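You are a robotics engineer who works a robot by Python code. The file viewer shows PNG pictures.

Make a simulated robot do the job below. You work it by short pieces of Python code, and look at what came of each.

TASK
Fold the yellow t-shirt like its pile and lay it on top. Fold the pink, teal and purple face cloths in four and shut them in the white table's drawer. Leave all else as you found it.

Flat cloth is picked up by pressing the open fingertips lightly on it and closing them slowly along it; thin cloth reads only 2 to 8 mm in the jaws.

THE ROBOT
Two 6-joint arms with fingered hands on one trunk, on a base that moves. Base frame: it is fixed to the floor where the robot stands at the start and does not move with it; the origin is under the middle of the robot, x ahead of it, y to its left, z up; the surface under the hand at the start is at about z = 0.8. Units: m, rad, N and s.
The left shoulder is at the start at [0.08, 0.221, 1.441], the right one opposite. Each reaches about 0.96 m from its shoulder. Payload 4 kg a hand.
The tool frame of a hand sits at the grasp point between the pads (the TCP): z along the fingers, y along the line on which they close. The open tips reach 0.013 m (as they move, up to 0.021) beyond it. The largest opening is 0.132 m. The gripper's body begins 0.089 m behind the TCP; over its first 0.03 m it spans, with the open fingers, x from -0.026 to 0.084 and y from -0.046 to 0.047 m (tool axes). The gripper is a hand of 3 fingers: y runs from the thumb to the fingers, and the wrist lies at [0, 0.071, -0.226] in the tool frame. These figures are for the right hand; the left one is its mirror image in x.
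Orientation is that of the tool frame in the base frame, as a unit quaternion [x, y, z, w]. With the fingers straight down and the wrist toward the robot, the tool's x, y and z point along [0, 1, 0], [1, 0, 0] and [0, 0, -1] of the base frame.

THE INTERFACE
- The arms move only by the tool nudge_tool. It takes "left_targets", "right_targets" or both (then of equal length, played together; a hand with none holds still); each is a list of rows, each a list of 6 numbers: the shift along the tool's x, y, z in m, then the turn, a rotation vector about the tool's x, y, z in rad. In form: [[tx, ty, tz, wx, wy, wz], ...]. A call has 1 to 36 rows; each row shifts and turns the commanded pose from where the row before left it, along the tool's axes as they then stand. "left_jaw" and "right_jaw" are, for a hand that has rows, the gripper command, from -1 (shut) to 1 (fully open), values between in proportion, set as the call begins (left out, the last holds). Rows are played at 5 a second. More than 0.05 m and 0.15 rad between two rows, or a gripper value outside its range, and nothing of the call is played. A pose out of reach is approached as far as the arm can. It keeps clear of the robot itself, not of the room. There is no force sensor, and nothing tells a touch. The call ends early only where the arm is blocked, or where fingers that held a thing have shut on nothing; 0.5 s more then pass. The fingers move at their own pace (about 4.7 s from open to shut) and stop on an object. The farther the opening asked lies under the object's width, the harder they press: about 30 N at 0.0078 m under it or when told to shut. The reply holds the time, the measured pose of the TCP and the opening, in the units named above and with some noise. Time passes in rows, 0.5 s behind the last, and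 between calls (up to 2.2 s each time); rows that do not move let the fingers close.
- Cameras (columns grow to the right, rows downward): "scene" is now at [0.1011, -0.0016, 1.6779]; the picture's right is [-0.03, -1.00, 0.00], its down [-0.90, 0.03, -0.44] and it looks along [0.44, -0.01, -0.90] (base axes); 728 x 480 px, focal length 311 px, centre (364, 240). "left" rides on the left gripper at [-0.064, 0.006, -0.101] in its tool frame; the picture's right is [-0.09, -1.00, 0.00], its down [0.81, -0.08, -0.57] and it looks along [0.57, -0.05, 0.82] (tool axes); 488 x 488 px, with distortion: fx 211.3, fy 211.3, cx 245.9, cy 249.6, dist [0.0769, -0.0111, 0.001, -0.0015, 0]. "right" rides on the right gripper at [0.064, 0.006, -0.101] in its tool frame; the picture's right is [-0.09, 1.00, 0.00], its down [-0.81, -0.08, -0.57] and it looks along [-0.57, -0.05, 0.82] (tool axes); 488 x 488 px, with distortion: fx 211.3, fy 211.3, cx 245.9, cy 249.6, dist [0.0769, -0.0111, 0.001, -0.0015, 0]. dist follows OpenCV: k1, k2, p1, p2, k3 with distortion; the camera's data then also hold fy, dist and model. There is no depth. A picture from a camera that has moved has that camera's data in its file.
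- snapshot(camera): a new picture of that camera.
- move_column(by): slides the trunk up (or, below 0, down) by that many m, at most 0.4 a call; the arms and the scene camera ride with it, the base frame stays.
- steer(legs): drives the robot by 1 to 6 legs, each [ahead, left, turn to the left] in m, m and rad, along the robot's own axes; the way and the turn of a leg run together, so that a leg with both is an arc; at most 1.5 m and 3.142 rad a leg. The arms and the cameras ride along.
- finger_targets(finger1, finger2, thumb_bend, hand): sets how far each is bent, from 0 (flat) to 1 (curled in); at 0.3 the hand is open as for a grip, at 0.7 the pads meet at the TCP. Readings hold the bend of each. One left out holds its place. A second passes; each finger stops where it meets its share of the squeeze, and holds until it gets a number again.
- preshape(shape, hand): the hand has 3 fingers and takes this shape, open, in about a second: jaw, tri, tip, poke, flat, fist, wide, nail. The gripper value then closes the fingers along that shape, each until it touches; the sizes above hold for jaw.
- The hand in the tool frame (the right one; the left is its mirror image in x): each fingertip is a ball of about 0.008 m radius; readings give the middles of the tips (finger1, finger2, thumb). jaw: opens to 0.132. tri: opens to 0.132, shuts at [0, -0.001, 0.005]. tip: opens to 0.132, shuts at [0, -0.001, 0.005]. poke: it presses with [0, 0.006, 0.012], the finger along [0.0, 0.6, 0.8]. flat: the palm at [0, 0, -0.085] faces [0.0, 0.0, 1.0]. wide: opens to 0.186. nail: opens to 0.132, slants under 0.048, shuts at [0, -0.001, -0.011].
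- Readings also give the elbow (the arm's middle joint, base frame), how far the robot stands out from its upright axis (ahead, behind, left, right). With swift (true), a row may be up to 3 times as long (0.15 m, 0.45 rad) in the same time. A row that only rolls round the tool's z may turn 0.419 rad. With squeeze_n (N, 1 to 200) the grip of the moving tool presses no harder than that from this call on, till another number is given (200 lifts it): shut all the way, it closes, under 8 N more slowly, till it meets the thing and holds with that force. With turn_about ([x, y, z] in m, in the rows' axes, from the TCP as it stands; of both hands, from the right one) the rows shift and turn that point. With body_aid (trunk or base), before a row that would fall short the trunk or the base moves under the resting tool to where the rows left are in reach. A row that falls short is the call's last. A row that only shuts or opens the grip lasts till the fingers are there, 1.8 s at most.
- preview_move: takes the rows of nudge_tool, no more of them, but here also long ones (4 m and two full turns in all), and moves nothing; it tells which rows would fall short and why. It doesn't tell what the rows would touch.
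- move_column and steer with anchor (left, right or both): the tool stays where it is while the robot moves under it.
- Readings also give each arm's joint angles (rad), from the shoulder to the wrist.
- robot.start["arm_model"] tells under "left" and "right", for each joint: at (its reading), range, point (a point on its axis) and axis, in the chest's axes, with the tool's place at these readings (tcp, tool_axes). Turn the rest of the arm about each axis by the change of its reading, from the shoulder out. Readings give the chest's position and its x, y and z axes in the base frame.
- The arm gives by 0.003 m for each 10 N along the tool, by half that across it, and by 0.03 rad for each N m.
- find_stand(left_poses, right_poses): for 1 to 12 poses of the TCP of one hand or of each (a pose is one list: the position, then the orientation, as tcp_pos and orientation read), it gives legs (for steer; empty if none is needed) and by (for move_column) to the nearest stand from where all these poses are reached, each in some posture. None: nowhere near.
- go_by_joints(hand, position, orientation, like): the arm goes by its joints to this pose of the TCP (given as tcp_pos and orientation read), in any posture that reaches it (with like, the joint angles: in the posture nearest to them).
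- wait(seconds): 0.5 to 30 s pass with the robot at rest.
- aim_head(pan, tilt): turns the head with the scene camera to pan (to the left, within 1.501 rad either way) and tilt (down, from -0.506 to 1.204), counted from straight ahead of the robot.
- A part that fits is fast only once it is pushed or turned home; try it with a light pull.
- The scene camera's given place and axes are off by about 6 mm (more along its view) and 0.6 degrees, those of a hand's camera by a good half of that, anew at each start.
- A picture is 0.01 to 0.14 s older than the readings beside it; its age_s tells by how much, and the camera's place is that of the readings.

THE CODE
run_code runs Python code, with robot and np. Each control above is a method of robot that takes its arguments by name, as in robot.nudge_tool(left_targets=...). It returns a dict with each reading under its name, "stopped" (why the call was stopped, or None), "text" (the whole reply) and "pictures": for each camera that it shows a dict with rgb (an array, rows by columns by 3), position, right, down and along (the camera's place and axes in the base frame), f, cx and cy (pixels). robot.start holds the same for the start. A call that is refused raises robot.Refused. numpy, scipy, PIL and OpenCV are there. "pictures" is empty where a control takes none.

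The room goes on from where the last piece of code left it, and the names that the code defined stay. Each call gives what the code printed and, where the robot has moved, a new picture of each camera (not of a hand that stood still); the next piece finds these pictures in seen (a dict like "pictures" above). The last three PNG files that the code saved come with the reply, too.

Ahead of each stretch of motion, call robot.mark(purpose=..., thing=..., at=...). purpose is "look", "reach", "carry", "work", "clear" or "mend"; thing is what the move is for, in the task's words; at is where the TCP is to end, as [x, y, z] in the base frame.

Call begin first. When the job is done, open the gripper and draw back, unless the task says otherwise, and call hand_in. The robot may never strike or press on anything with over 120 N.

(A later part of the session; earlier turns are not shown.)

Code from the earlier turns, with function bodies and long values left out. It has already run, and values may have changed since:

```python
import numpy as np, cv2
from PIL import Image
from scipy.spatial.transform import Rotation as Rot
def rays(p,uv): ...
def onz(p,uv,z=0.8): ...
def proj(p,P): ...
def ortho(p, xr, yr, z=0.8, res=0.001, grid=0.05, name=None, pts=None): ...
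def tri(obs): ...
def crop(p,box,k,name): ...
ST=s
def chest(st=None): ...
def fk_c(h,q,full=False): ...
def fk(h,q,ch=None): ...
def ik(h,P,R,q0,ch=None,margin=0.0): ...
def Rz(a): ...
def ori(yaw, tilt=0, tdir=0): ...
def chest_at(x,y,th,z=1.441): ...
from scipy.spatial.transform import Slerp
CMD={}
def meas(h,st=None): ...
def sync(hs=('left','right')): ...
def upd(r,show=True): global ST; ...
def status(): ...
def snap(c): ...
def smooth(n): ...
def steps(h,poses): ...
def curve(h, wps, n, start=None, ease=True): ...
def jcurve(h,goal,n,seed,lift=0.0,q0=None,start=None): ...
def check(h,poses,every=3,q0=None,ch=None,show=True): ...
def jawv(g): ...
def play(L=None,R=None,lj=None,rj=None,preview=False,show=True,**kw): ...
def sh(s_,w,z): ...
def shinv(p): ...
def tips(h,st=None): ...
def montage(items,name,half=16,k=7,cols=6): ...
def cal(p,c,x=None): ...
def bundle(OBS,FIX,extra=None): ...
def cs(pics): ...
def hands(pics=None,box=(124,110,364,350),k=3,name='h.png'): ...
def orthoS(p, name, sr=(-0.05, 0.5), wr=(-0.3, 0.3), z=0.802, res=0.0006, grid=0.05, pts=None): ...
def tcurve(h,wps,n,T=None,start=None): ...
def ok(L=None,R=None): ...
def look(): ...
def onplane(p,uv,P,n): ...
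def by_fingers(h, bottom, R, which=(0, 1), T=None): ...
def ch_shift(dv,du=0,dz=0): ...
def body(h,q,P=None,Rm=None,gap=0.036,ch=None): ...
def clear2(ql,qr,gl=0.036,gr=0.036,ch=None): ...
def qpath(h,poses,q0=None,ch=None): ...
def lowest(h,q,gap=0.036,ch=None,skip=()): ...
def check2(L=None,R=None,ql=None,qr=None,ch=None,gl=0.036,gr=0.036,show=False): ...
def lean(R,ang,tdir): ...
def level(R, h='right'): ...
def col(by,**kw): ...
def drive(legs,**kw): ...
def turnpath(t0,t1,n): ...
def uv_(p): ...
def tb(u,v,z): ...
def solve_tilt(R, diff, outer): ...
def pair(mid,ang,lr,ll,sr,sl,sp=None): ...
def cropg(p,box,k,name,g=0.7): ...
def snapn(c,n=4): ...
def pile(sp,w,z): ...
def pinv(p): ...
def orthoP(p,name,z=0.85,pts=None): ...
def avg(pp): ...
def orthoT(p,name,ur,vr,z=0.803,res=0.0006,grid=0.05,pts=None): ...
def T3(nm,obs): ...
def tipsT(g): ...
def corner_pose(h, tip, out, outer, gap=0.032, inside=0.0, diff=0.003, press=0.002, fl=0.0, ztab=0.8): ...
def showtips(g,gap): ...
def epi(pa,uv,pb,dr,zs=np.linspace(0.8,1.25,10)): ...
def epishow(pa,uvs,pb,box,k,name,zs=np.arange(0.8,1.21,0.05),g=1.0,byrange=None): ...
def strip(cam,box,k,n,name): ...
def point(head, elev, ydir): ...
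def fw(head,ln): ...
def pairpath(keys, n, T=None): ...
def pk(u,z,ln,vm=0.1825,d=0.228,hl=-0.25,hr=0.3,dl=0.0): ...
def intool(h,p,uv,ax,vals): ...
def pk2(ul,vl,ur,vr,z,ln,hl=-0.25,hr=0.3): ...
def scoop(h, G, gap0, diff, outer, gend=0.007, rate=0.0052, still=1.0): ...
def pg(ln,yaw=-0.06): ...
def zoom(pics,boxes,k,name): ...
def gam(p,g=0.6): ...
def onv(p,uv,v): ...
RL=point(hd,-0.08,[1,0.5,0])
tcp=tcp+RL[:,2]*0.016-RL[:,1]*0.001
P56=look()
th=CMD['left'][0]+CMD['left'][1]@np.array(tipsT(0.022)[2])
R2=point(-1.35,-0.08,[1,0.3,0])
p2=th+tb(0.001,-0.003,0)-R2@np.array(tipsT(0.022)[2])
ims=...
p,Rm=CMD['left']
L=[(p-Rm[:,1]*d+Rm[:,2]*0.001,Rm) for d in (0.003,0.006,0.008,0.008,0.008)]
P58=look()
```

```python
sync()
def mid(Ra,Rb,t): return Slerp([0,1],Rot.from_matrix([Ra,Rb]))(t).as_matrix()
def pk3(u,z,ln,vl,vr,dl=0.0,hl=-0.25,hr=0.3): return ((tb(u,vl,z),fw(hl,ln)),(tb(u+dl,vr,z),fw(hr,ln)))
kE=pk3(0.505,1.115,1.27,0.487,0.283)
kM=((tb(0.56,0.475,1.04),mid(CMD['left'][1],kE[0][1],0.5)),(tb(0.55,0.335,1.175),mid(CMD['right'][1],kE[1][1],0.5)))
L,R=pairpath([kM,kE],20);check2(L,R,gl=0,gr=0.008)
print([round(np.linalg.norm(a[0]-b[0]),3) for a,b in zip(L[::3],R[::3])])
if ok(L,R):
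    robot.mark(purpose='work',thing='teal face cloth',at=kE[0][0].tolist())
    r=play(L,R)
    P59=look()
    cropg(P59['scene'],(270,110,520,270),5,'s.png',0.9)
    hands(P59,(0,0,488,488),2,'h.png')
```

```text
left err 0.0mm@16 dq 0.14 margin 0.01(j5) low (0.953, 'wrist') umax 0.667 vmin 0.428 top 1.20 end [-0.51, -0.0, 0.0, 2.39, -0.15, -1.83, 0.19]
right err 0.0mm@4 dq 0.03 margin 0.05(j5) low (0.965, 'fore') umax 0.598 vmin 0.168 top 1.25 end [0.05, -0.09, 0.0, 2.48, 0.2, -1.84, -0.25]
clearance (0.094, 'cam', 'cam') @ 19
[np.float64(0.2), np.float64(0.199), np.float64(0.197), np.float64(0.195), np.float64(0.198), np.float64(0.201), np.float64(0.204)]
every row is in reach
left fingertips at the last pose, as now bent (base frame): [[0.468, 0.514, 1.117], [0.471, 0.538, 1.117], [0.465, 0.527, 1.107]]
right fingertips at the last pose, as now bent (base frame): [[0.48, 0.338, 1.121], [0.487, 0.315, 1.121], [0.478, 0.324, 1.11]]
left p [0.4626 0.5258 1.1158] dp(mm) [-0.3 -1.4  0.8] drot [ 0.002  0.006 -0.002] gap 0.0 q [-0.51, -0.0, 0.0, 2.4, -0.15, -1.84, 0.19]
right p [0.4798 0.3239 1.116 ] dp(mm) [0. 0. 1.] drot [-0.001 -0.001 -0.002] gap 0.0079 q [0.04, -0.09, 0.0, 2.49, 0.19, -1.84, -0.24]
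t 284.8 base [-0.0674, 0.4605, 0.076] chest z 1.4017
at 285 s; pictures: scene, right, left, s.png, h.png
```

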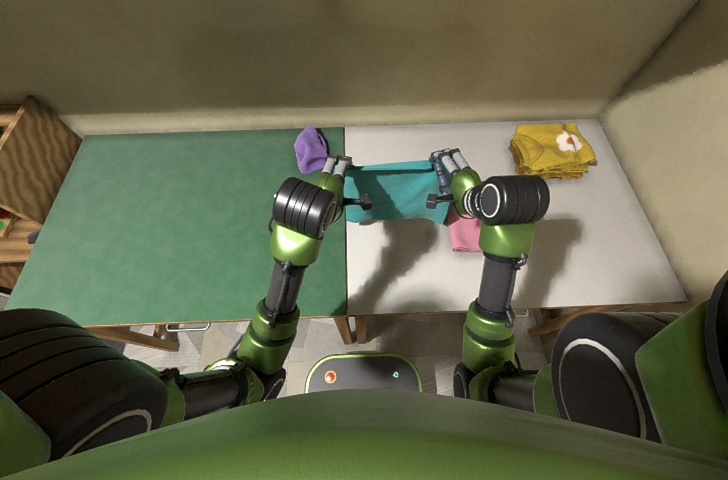

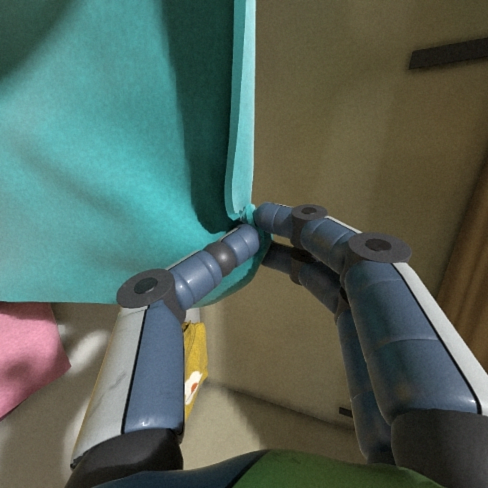

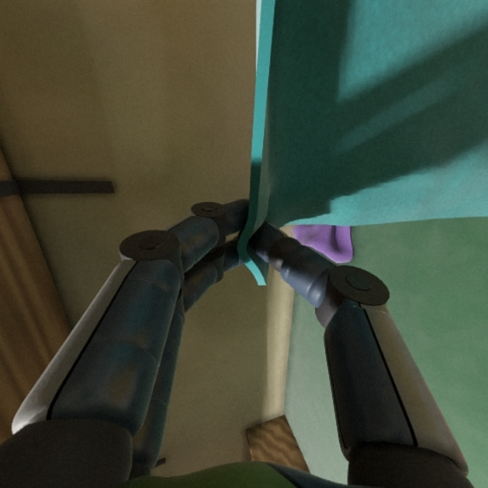

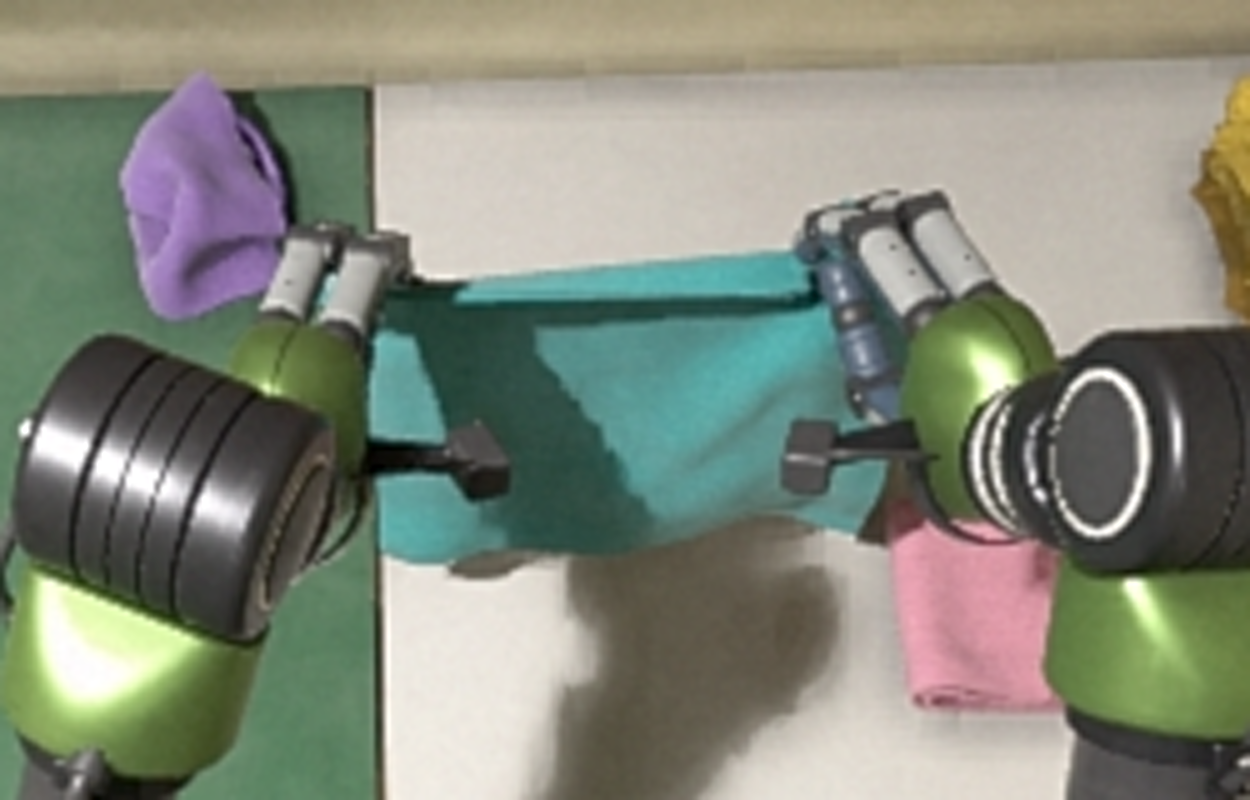

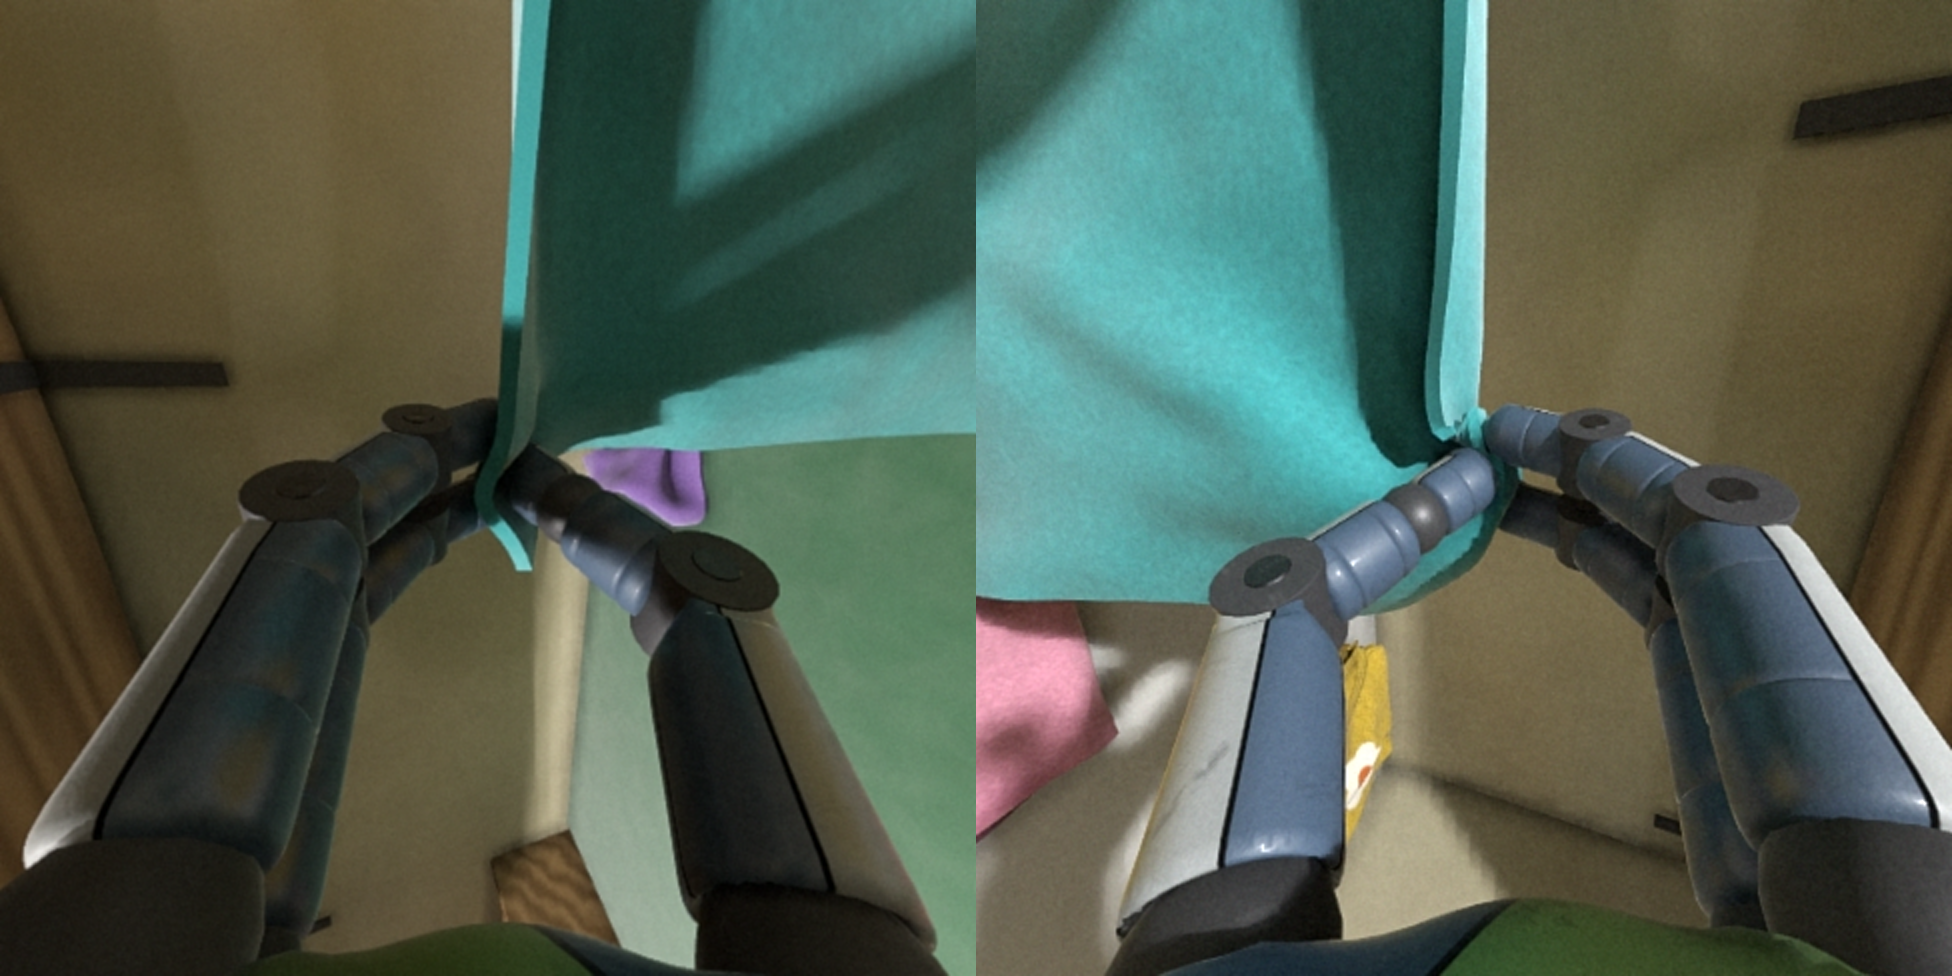

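```python
keys=[pk3(u,z,ln,0.486,0.284) for u,z,ln in ((0.48,1.075,1.15),(0.527,1.005,1.03),(0.605,0.94,0.92),(0.685,0.895,0.85))]
L,R=pairpath(keys,21,[0.2,0.48,0.75,1]);check2(L,R,gl=0,gr=0.008)
if ok(L,R):
    robot.mark(purpose='work',thing='teal face cloth',at=keys[-1][1][0].tolist())
    r=play(L,R)
    P60=look()
    cropg(P60['scene'],(290,110,500,250),6,'s.png',0.9)
    hands(P60,(0,0,488,488),2,'h.png')
    orthoT(P60['scene'],'o.png',(0.42,0.82),(0.12,0.62))
```

```text
left err 0.0mm@2 dq 0.10 margin 0.12(j5) low (0.878, 'tip') umax 0.705 vmin 0.422 top 1.17 end [-0.3, 0.44, 0.0, 1.29, -0.01, -1.58, 0.06]
right err 0.0mm@3 dq 0.10 margin 0.08(j3) low (0.875, 'tip') umax 0.708 vmin 0.168 top 1.17 end [-0.02, 0.38, 0.0, 1.39, 0.04, -1.62, -0.28]
clearance (0.079, 'cam', 'cam') @ 18
every row is in reach
left fingertips at the last pose, as now bent (base frame): [[0.647, 0.528, 0.894], [0.65, 0.552, 0.895], [0.641, 0.541, 0.888]]
right fingertips at the last pose, as now bent (base frame): [[0.661, 0.353, 0.898], [0.668, 0.33, 0.899], [0.655, 0.338, 0.891]]
left p [0.6413 0.5393 0.8952] dp(mm) [-1.1 -1.8  0.2] drot [ 0.008 -0.004 -0.005] gap 0.0 q [-0.31, 0.42, 0.0, 1.33, -0.02, -1.59, 0.06]
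right p [0.6578 0.3386 0.895 ] dp(mm) [-1.3 -1.2  0. ] drot [ 0.005 -0.     0.003] gap 0.0079 q [-0.02, 0.36, 0.0, 1.43, 0.05, -1.63, -0.28]
t 292.3 base [-0.0674, 0.4605, 0.076] chest z 1.4017
at 292 s; pictures: scene, right, left, s.png, h.png, o.png
```

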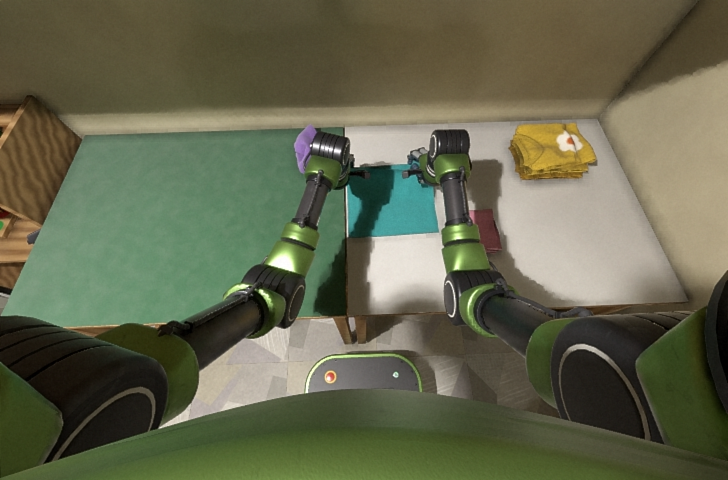

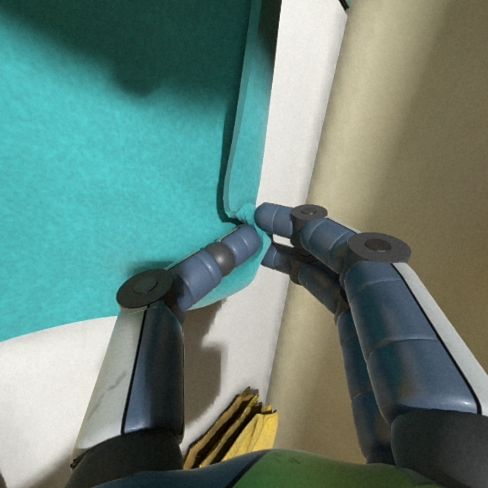

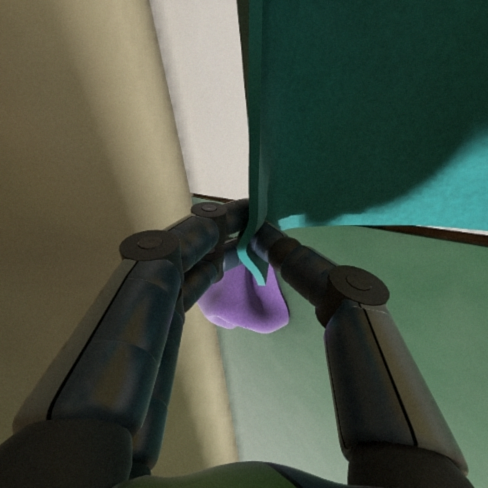

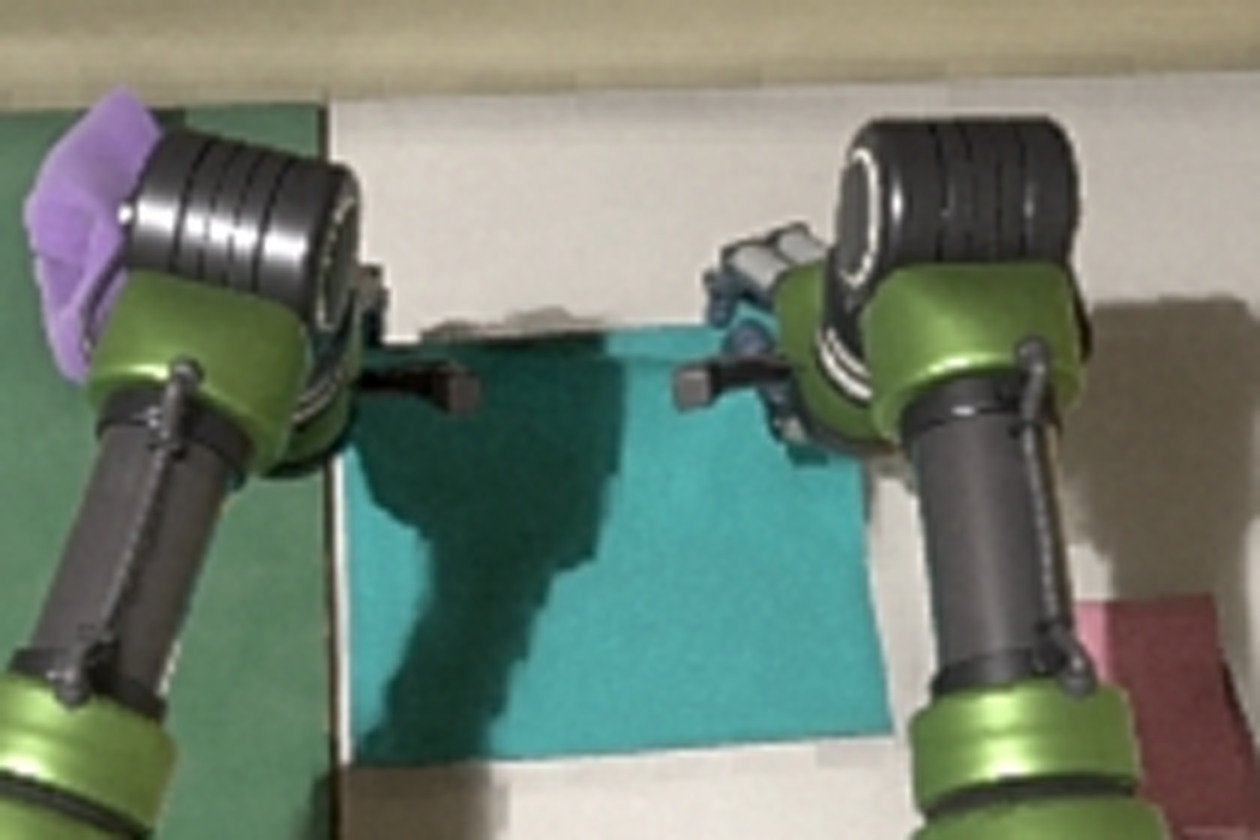

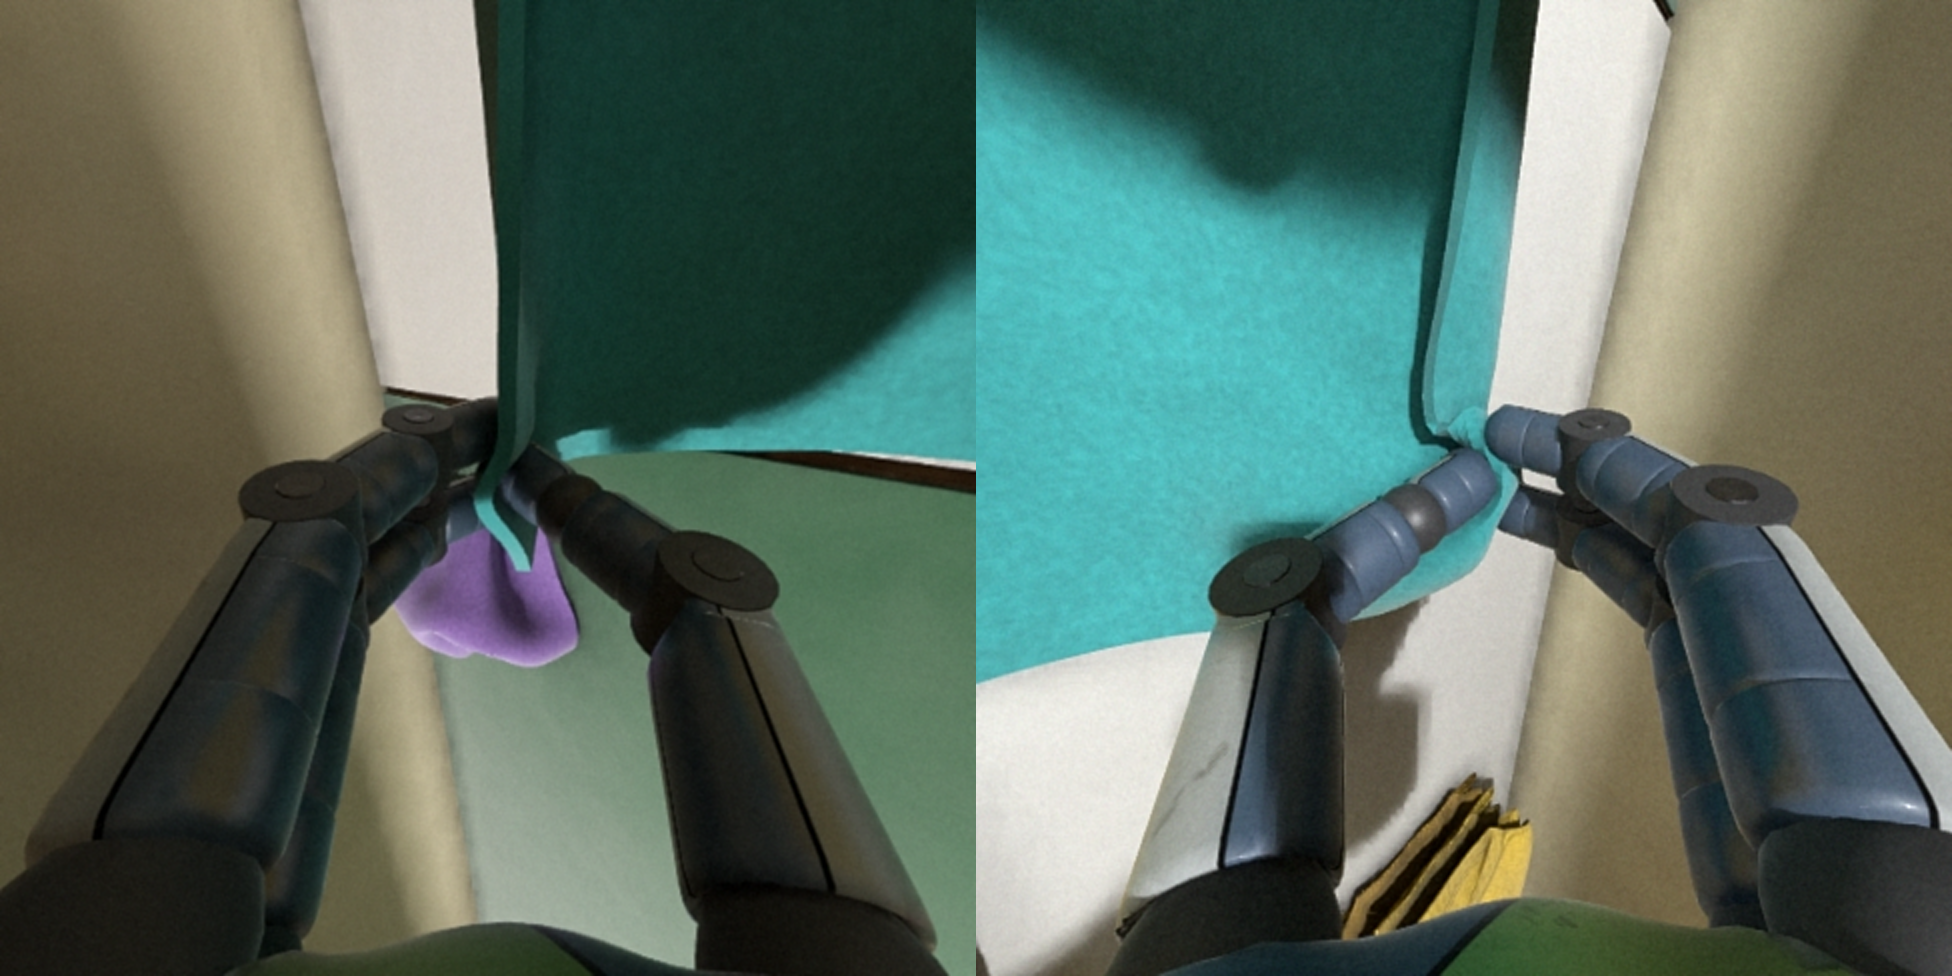

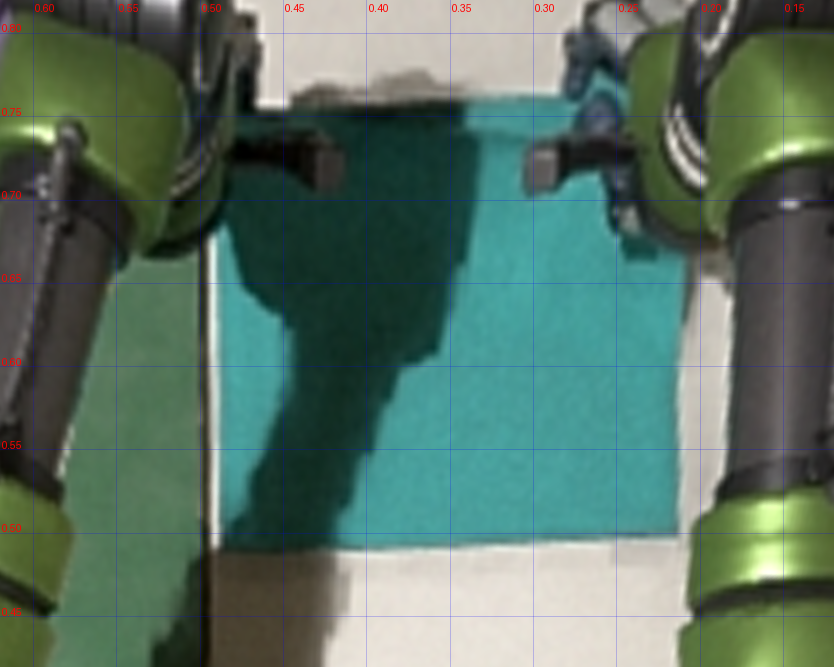

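```python
keys=[pk2(0.61,0.472,0.62,0.270,0.892,0.88),pk2(0.555,0.464,0.575,0.263,0.867,0.95),pk2(0.522,0.463,0.55,0.263,0.834,0.98)]
L,R=pairpath(keys,15,[0.42,0.75,1]);check2(L,R,gl=0,gr=0.008)
robot.mark(purpose='work',thing='teal face cloth',at=keys[-1][1][0].tolist())
r=play(L,R)
P61=look()
cropg(P61['scene'],(310,150,470,260),8,'s.png',0.9)
hands(P61,(0,0,488,488),2,'h.png')
orthoT(P61['scene'],'o.png',(0.42,0.72),(0.14,0.56),z=0.812,res=0.0004)
```

```text
left err 0.0mm@14 dq 0.06 margin 0.38(j5) low (0.812, 'finger') umax 0.702 vmin 0.401 top 1.15 end [-0.51, -0.03, 0.0, 1.69, -0.07, -1.39, 0.27]
right err 0.0mm@14 dq 0.05 margin 0.34(j5) low (0.814, 'finger') umax 0.705 vmin 0.161 top 1.15 end [0.05, -0.07, 0.0, 1.74, 0.1, -1.41, -0.36]
clearance (0.079, 'cam', 'cam') @ 0
left p [0.481  0.5038 0.8353] dp(mm) [-0.8 -0.9  1.3] drot [ 0.007  0.003 -0.006] gap 0.0 q [-0.51, -0.04, 0.0, 1.7, -0.08, -1.4, 0.27]
right p [0.5247 0.3072 0.8374] dp(mm) [-1.6 -0.5  0.4] drot [-0.006  0.003 -0.002] gap 0.0079 q [0.05, -0.08, 0.0, 1.76, 0.09, -1.41, -0.36]
t 295.7 base [-0.0674, 0.4605, 0.076] chest z 1.4017
at 296 s; pictures: scene, right, left, s.png, h.png, o.png
```

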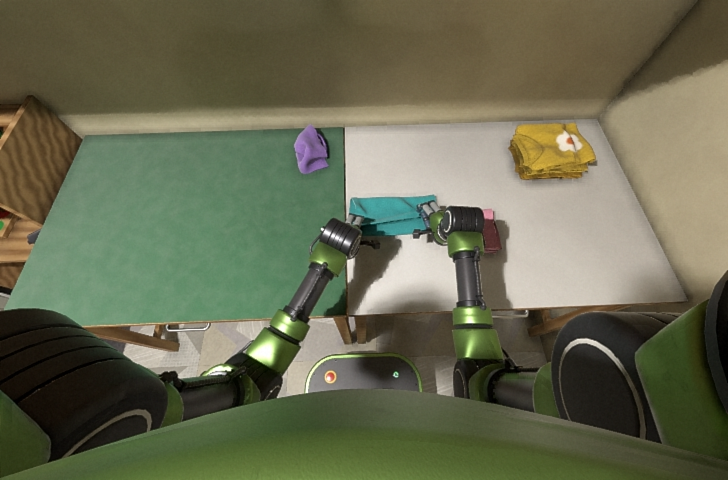

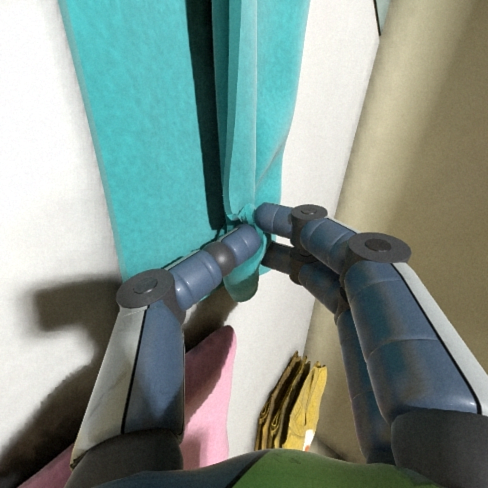

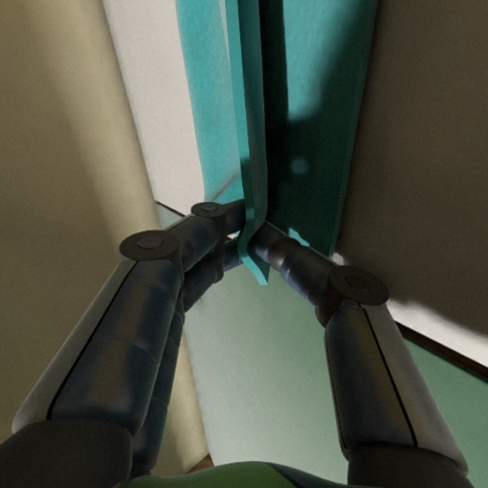

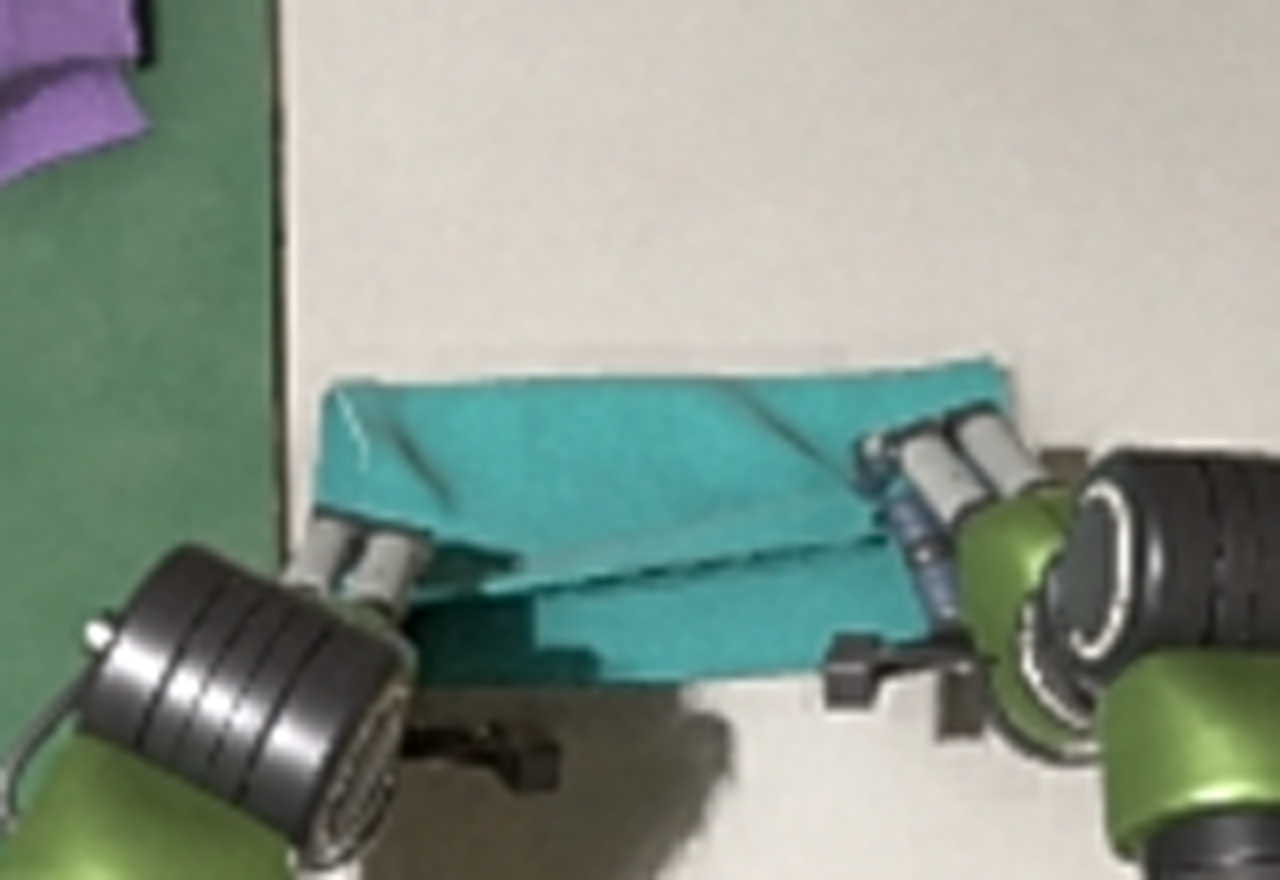

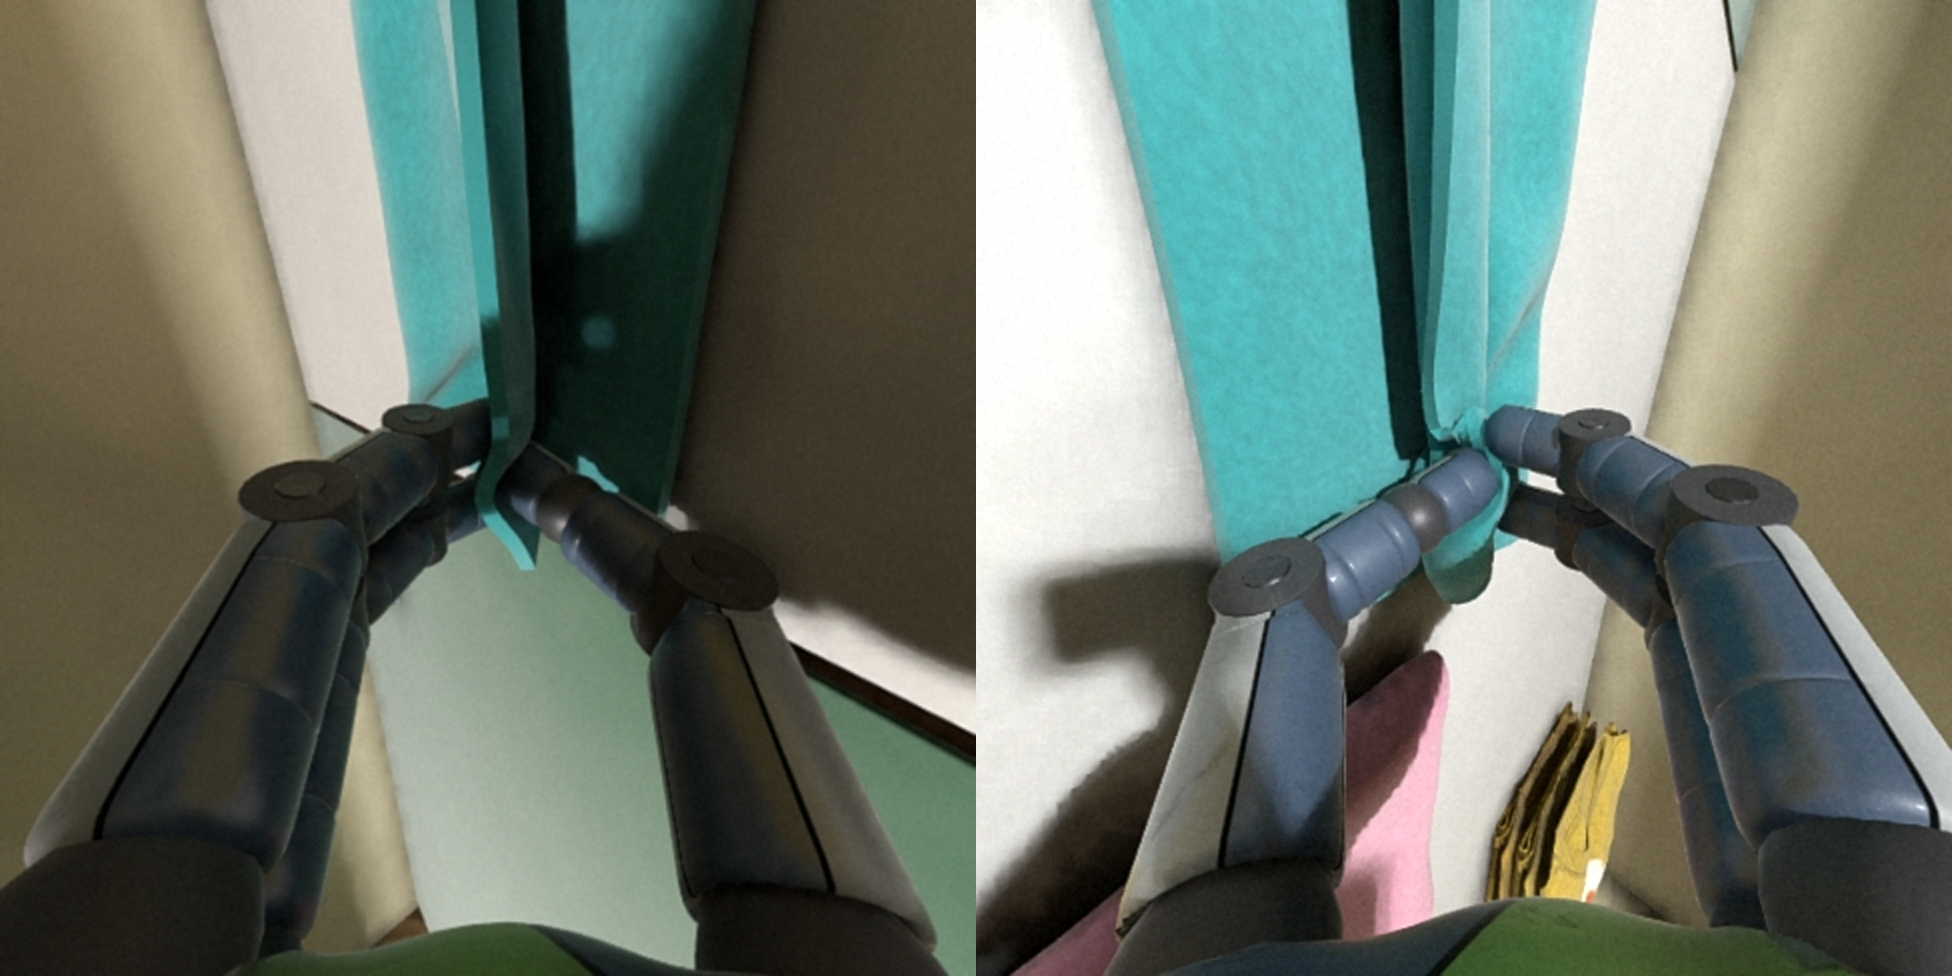

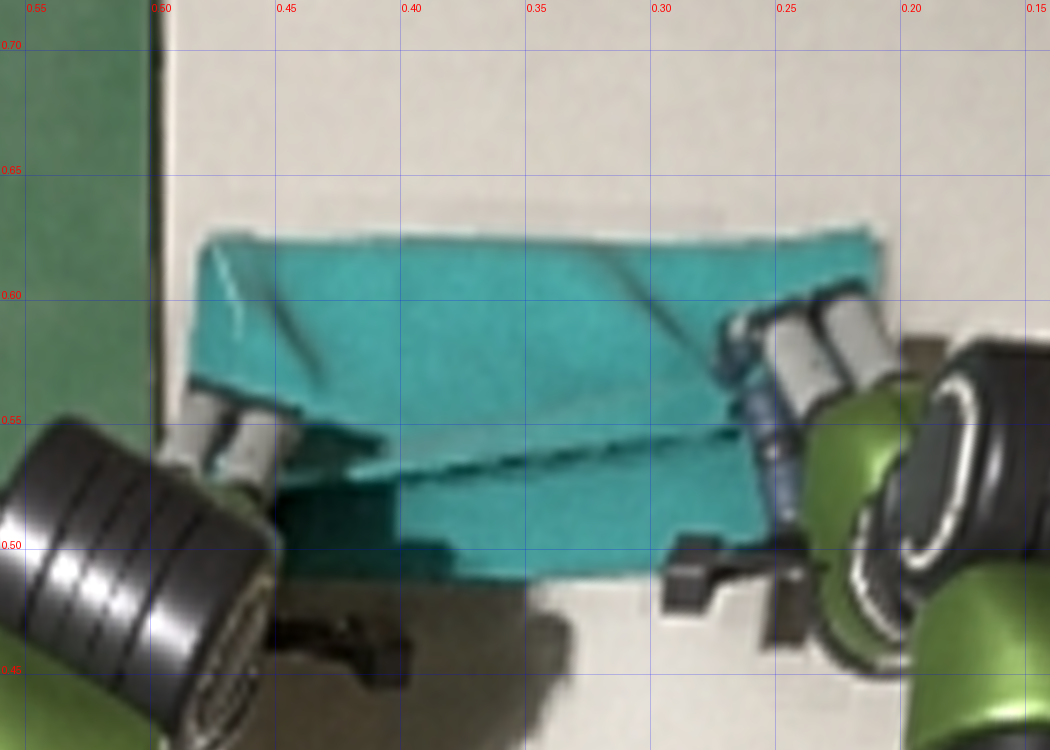

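```python
keys=[pk2(0.515,0.466,0.548,0.265,0.838,0.92),pk2(0.510,0.468,0.541,0.263,0.839,0.9),pk2(0.475,0.483,0.495,0.253,0.847,0.88)]
L,R=pairpath(keys,12,[0.3,0.45,1]);check2(L,R,gl=0.03,gr=0.03)
robot.mark(purpose='clear',thing='teal face cloth',at=keys[-1][1][0].tolist())
r=play(L,R,lj=0.034,rj=0.034)
P62=look()
cropg(P62['scene'],(310,150,470,260),8,'s.png',0.9)
hands(P62,(0,0,488,488),2,'h.png')
orthoT(P62['scene'],'o.png',(0.42,0.72),(0.14,0.56),z=0.808,res=0.0004)
```

```text
left err 0.0mm@10 dq 0.03 margin 0.44(j5) low (0.804, 'tip') umax 0.549 vmin 0.402 top 0.00 end [-0.51, -0.11, 0.0, 1.85, -0.05, -1.56, 0.26]
right err 0.0mm@11 dq 0.03 margin 0.43(j5) low (0.807, 'tip') umax 0.578 vmin 0.157 top 0.91 end [0.07, -0.16, 0.0, 1.9, 0.07, -1.58, -0.37]
clearance (0.084, 'cam', 'cam') @ 0
left p [0.4327 0.521  0.8478] dp(mm) [-0.6  0.3  0.8] drot [-0.001  0.002  0.   ] gap 0.0356 q [-0.51, -0.12, 0.0, 1.87, -0.05, -1.57, 0.26]
right p [0.4715 0.2931 0.8509] dp(mm) [-0.8 -0.1  0.9] drot [-0.002  0.003 -0.002] gap 0.0324 q [0.07, -0.17, 0.0, 1.92, 0.06, -1.58, -0.37]
t 299.4 base [-0.0674, 0.4605, 0.076] chest z 1.4017
at 299 s; pictures: scene, right, left, s.png, h.png, o.png
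```

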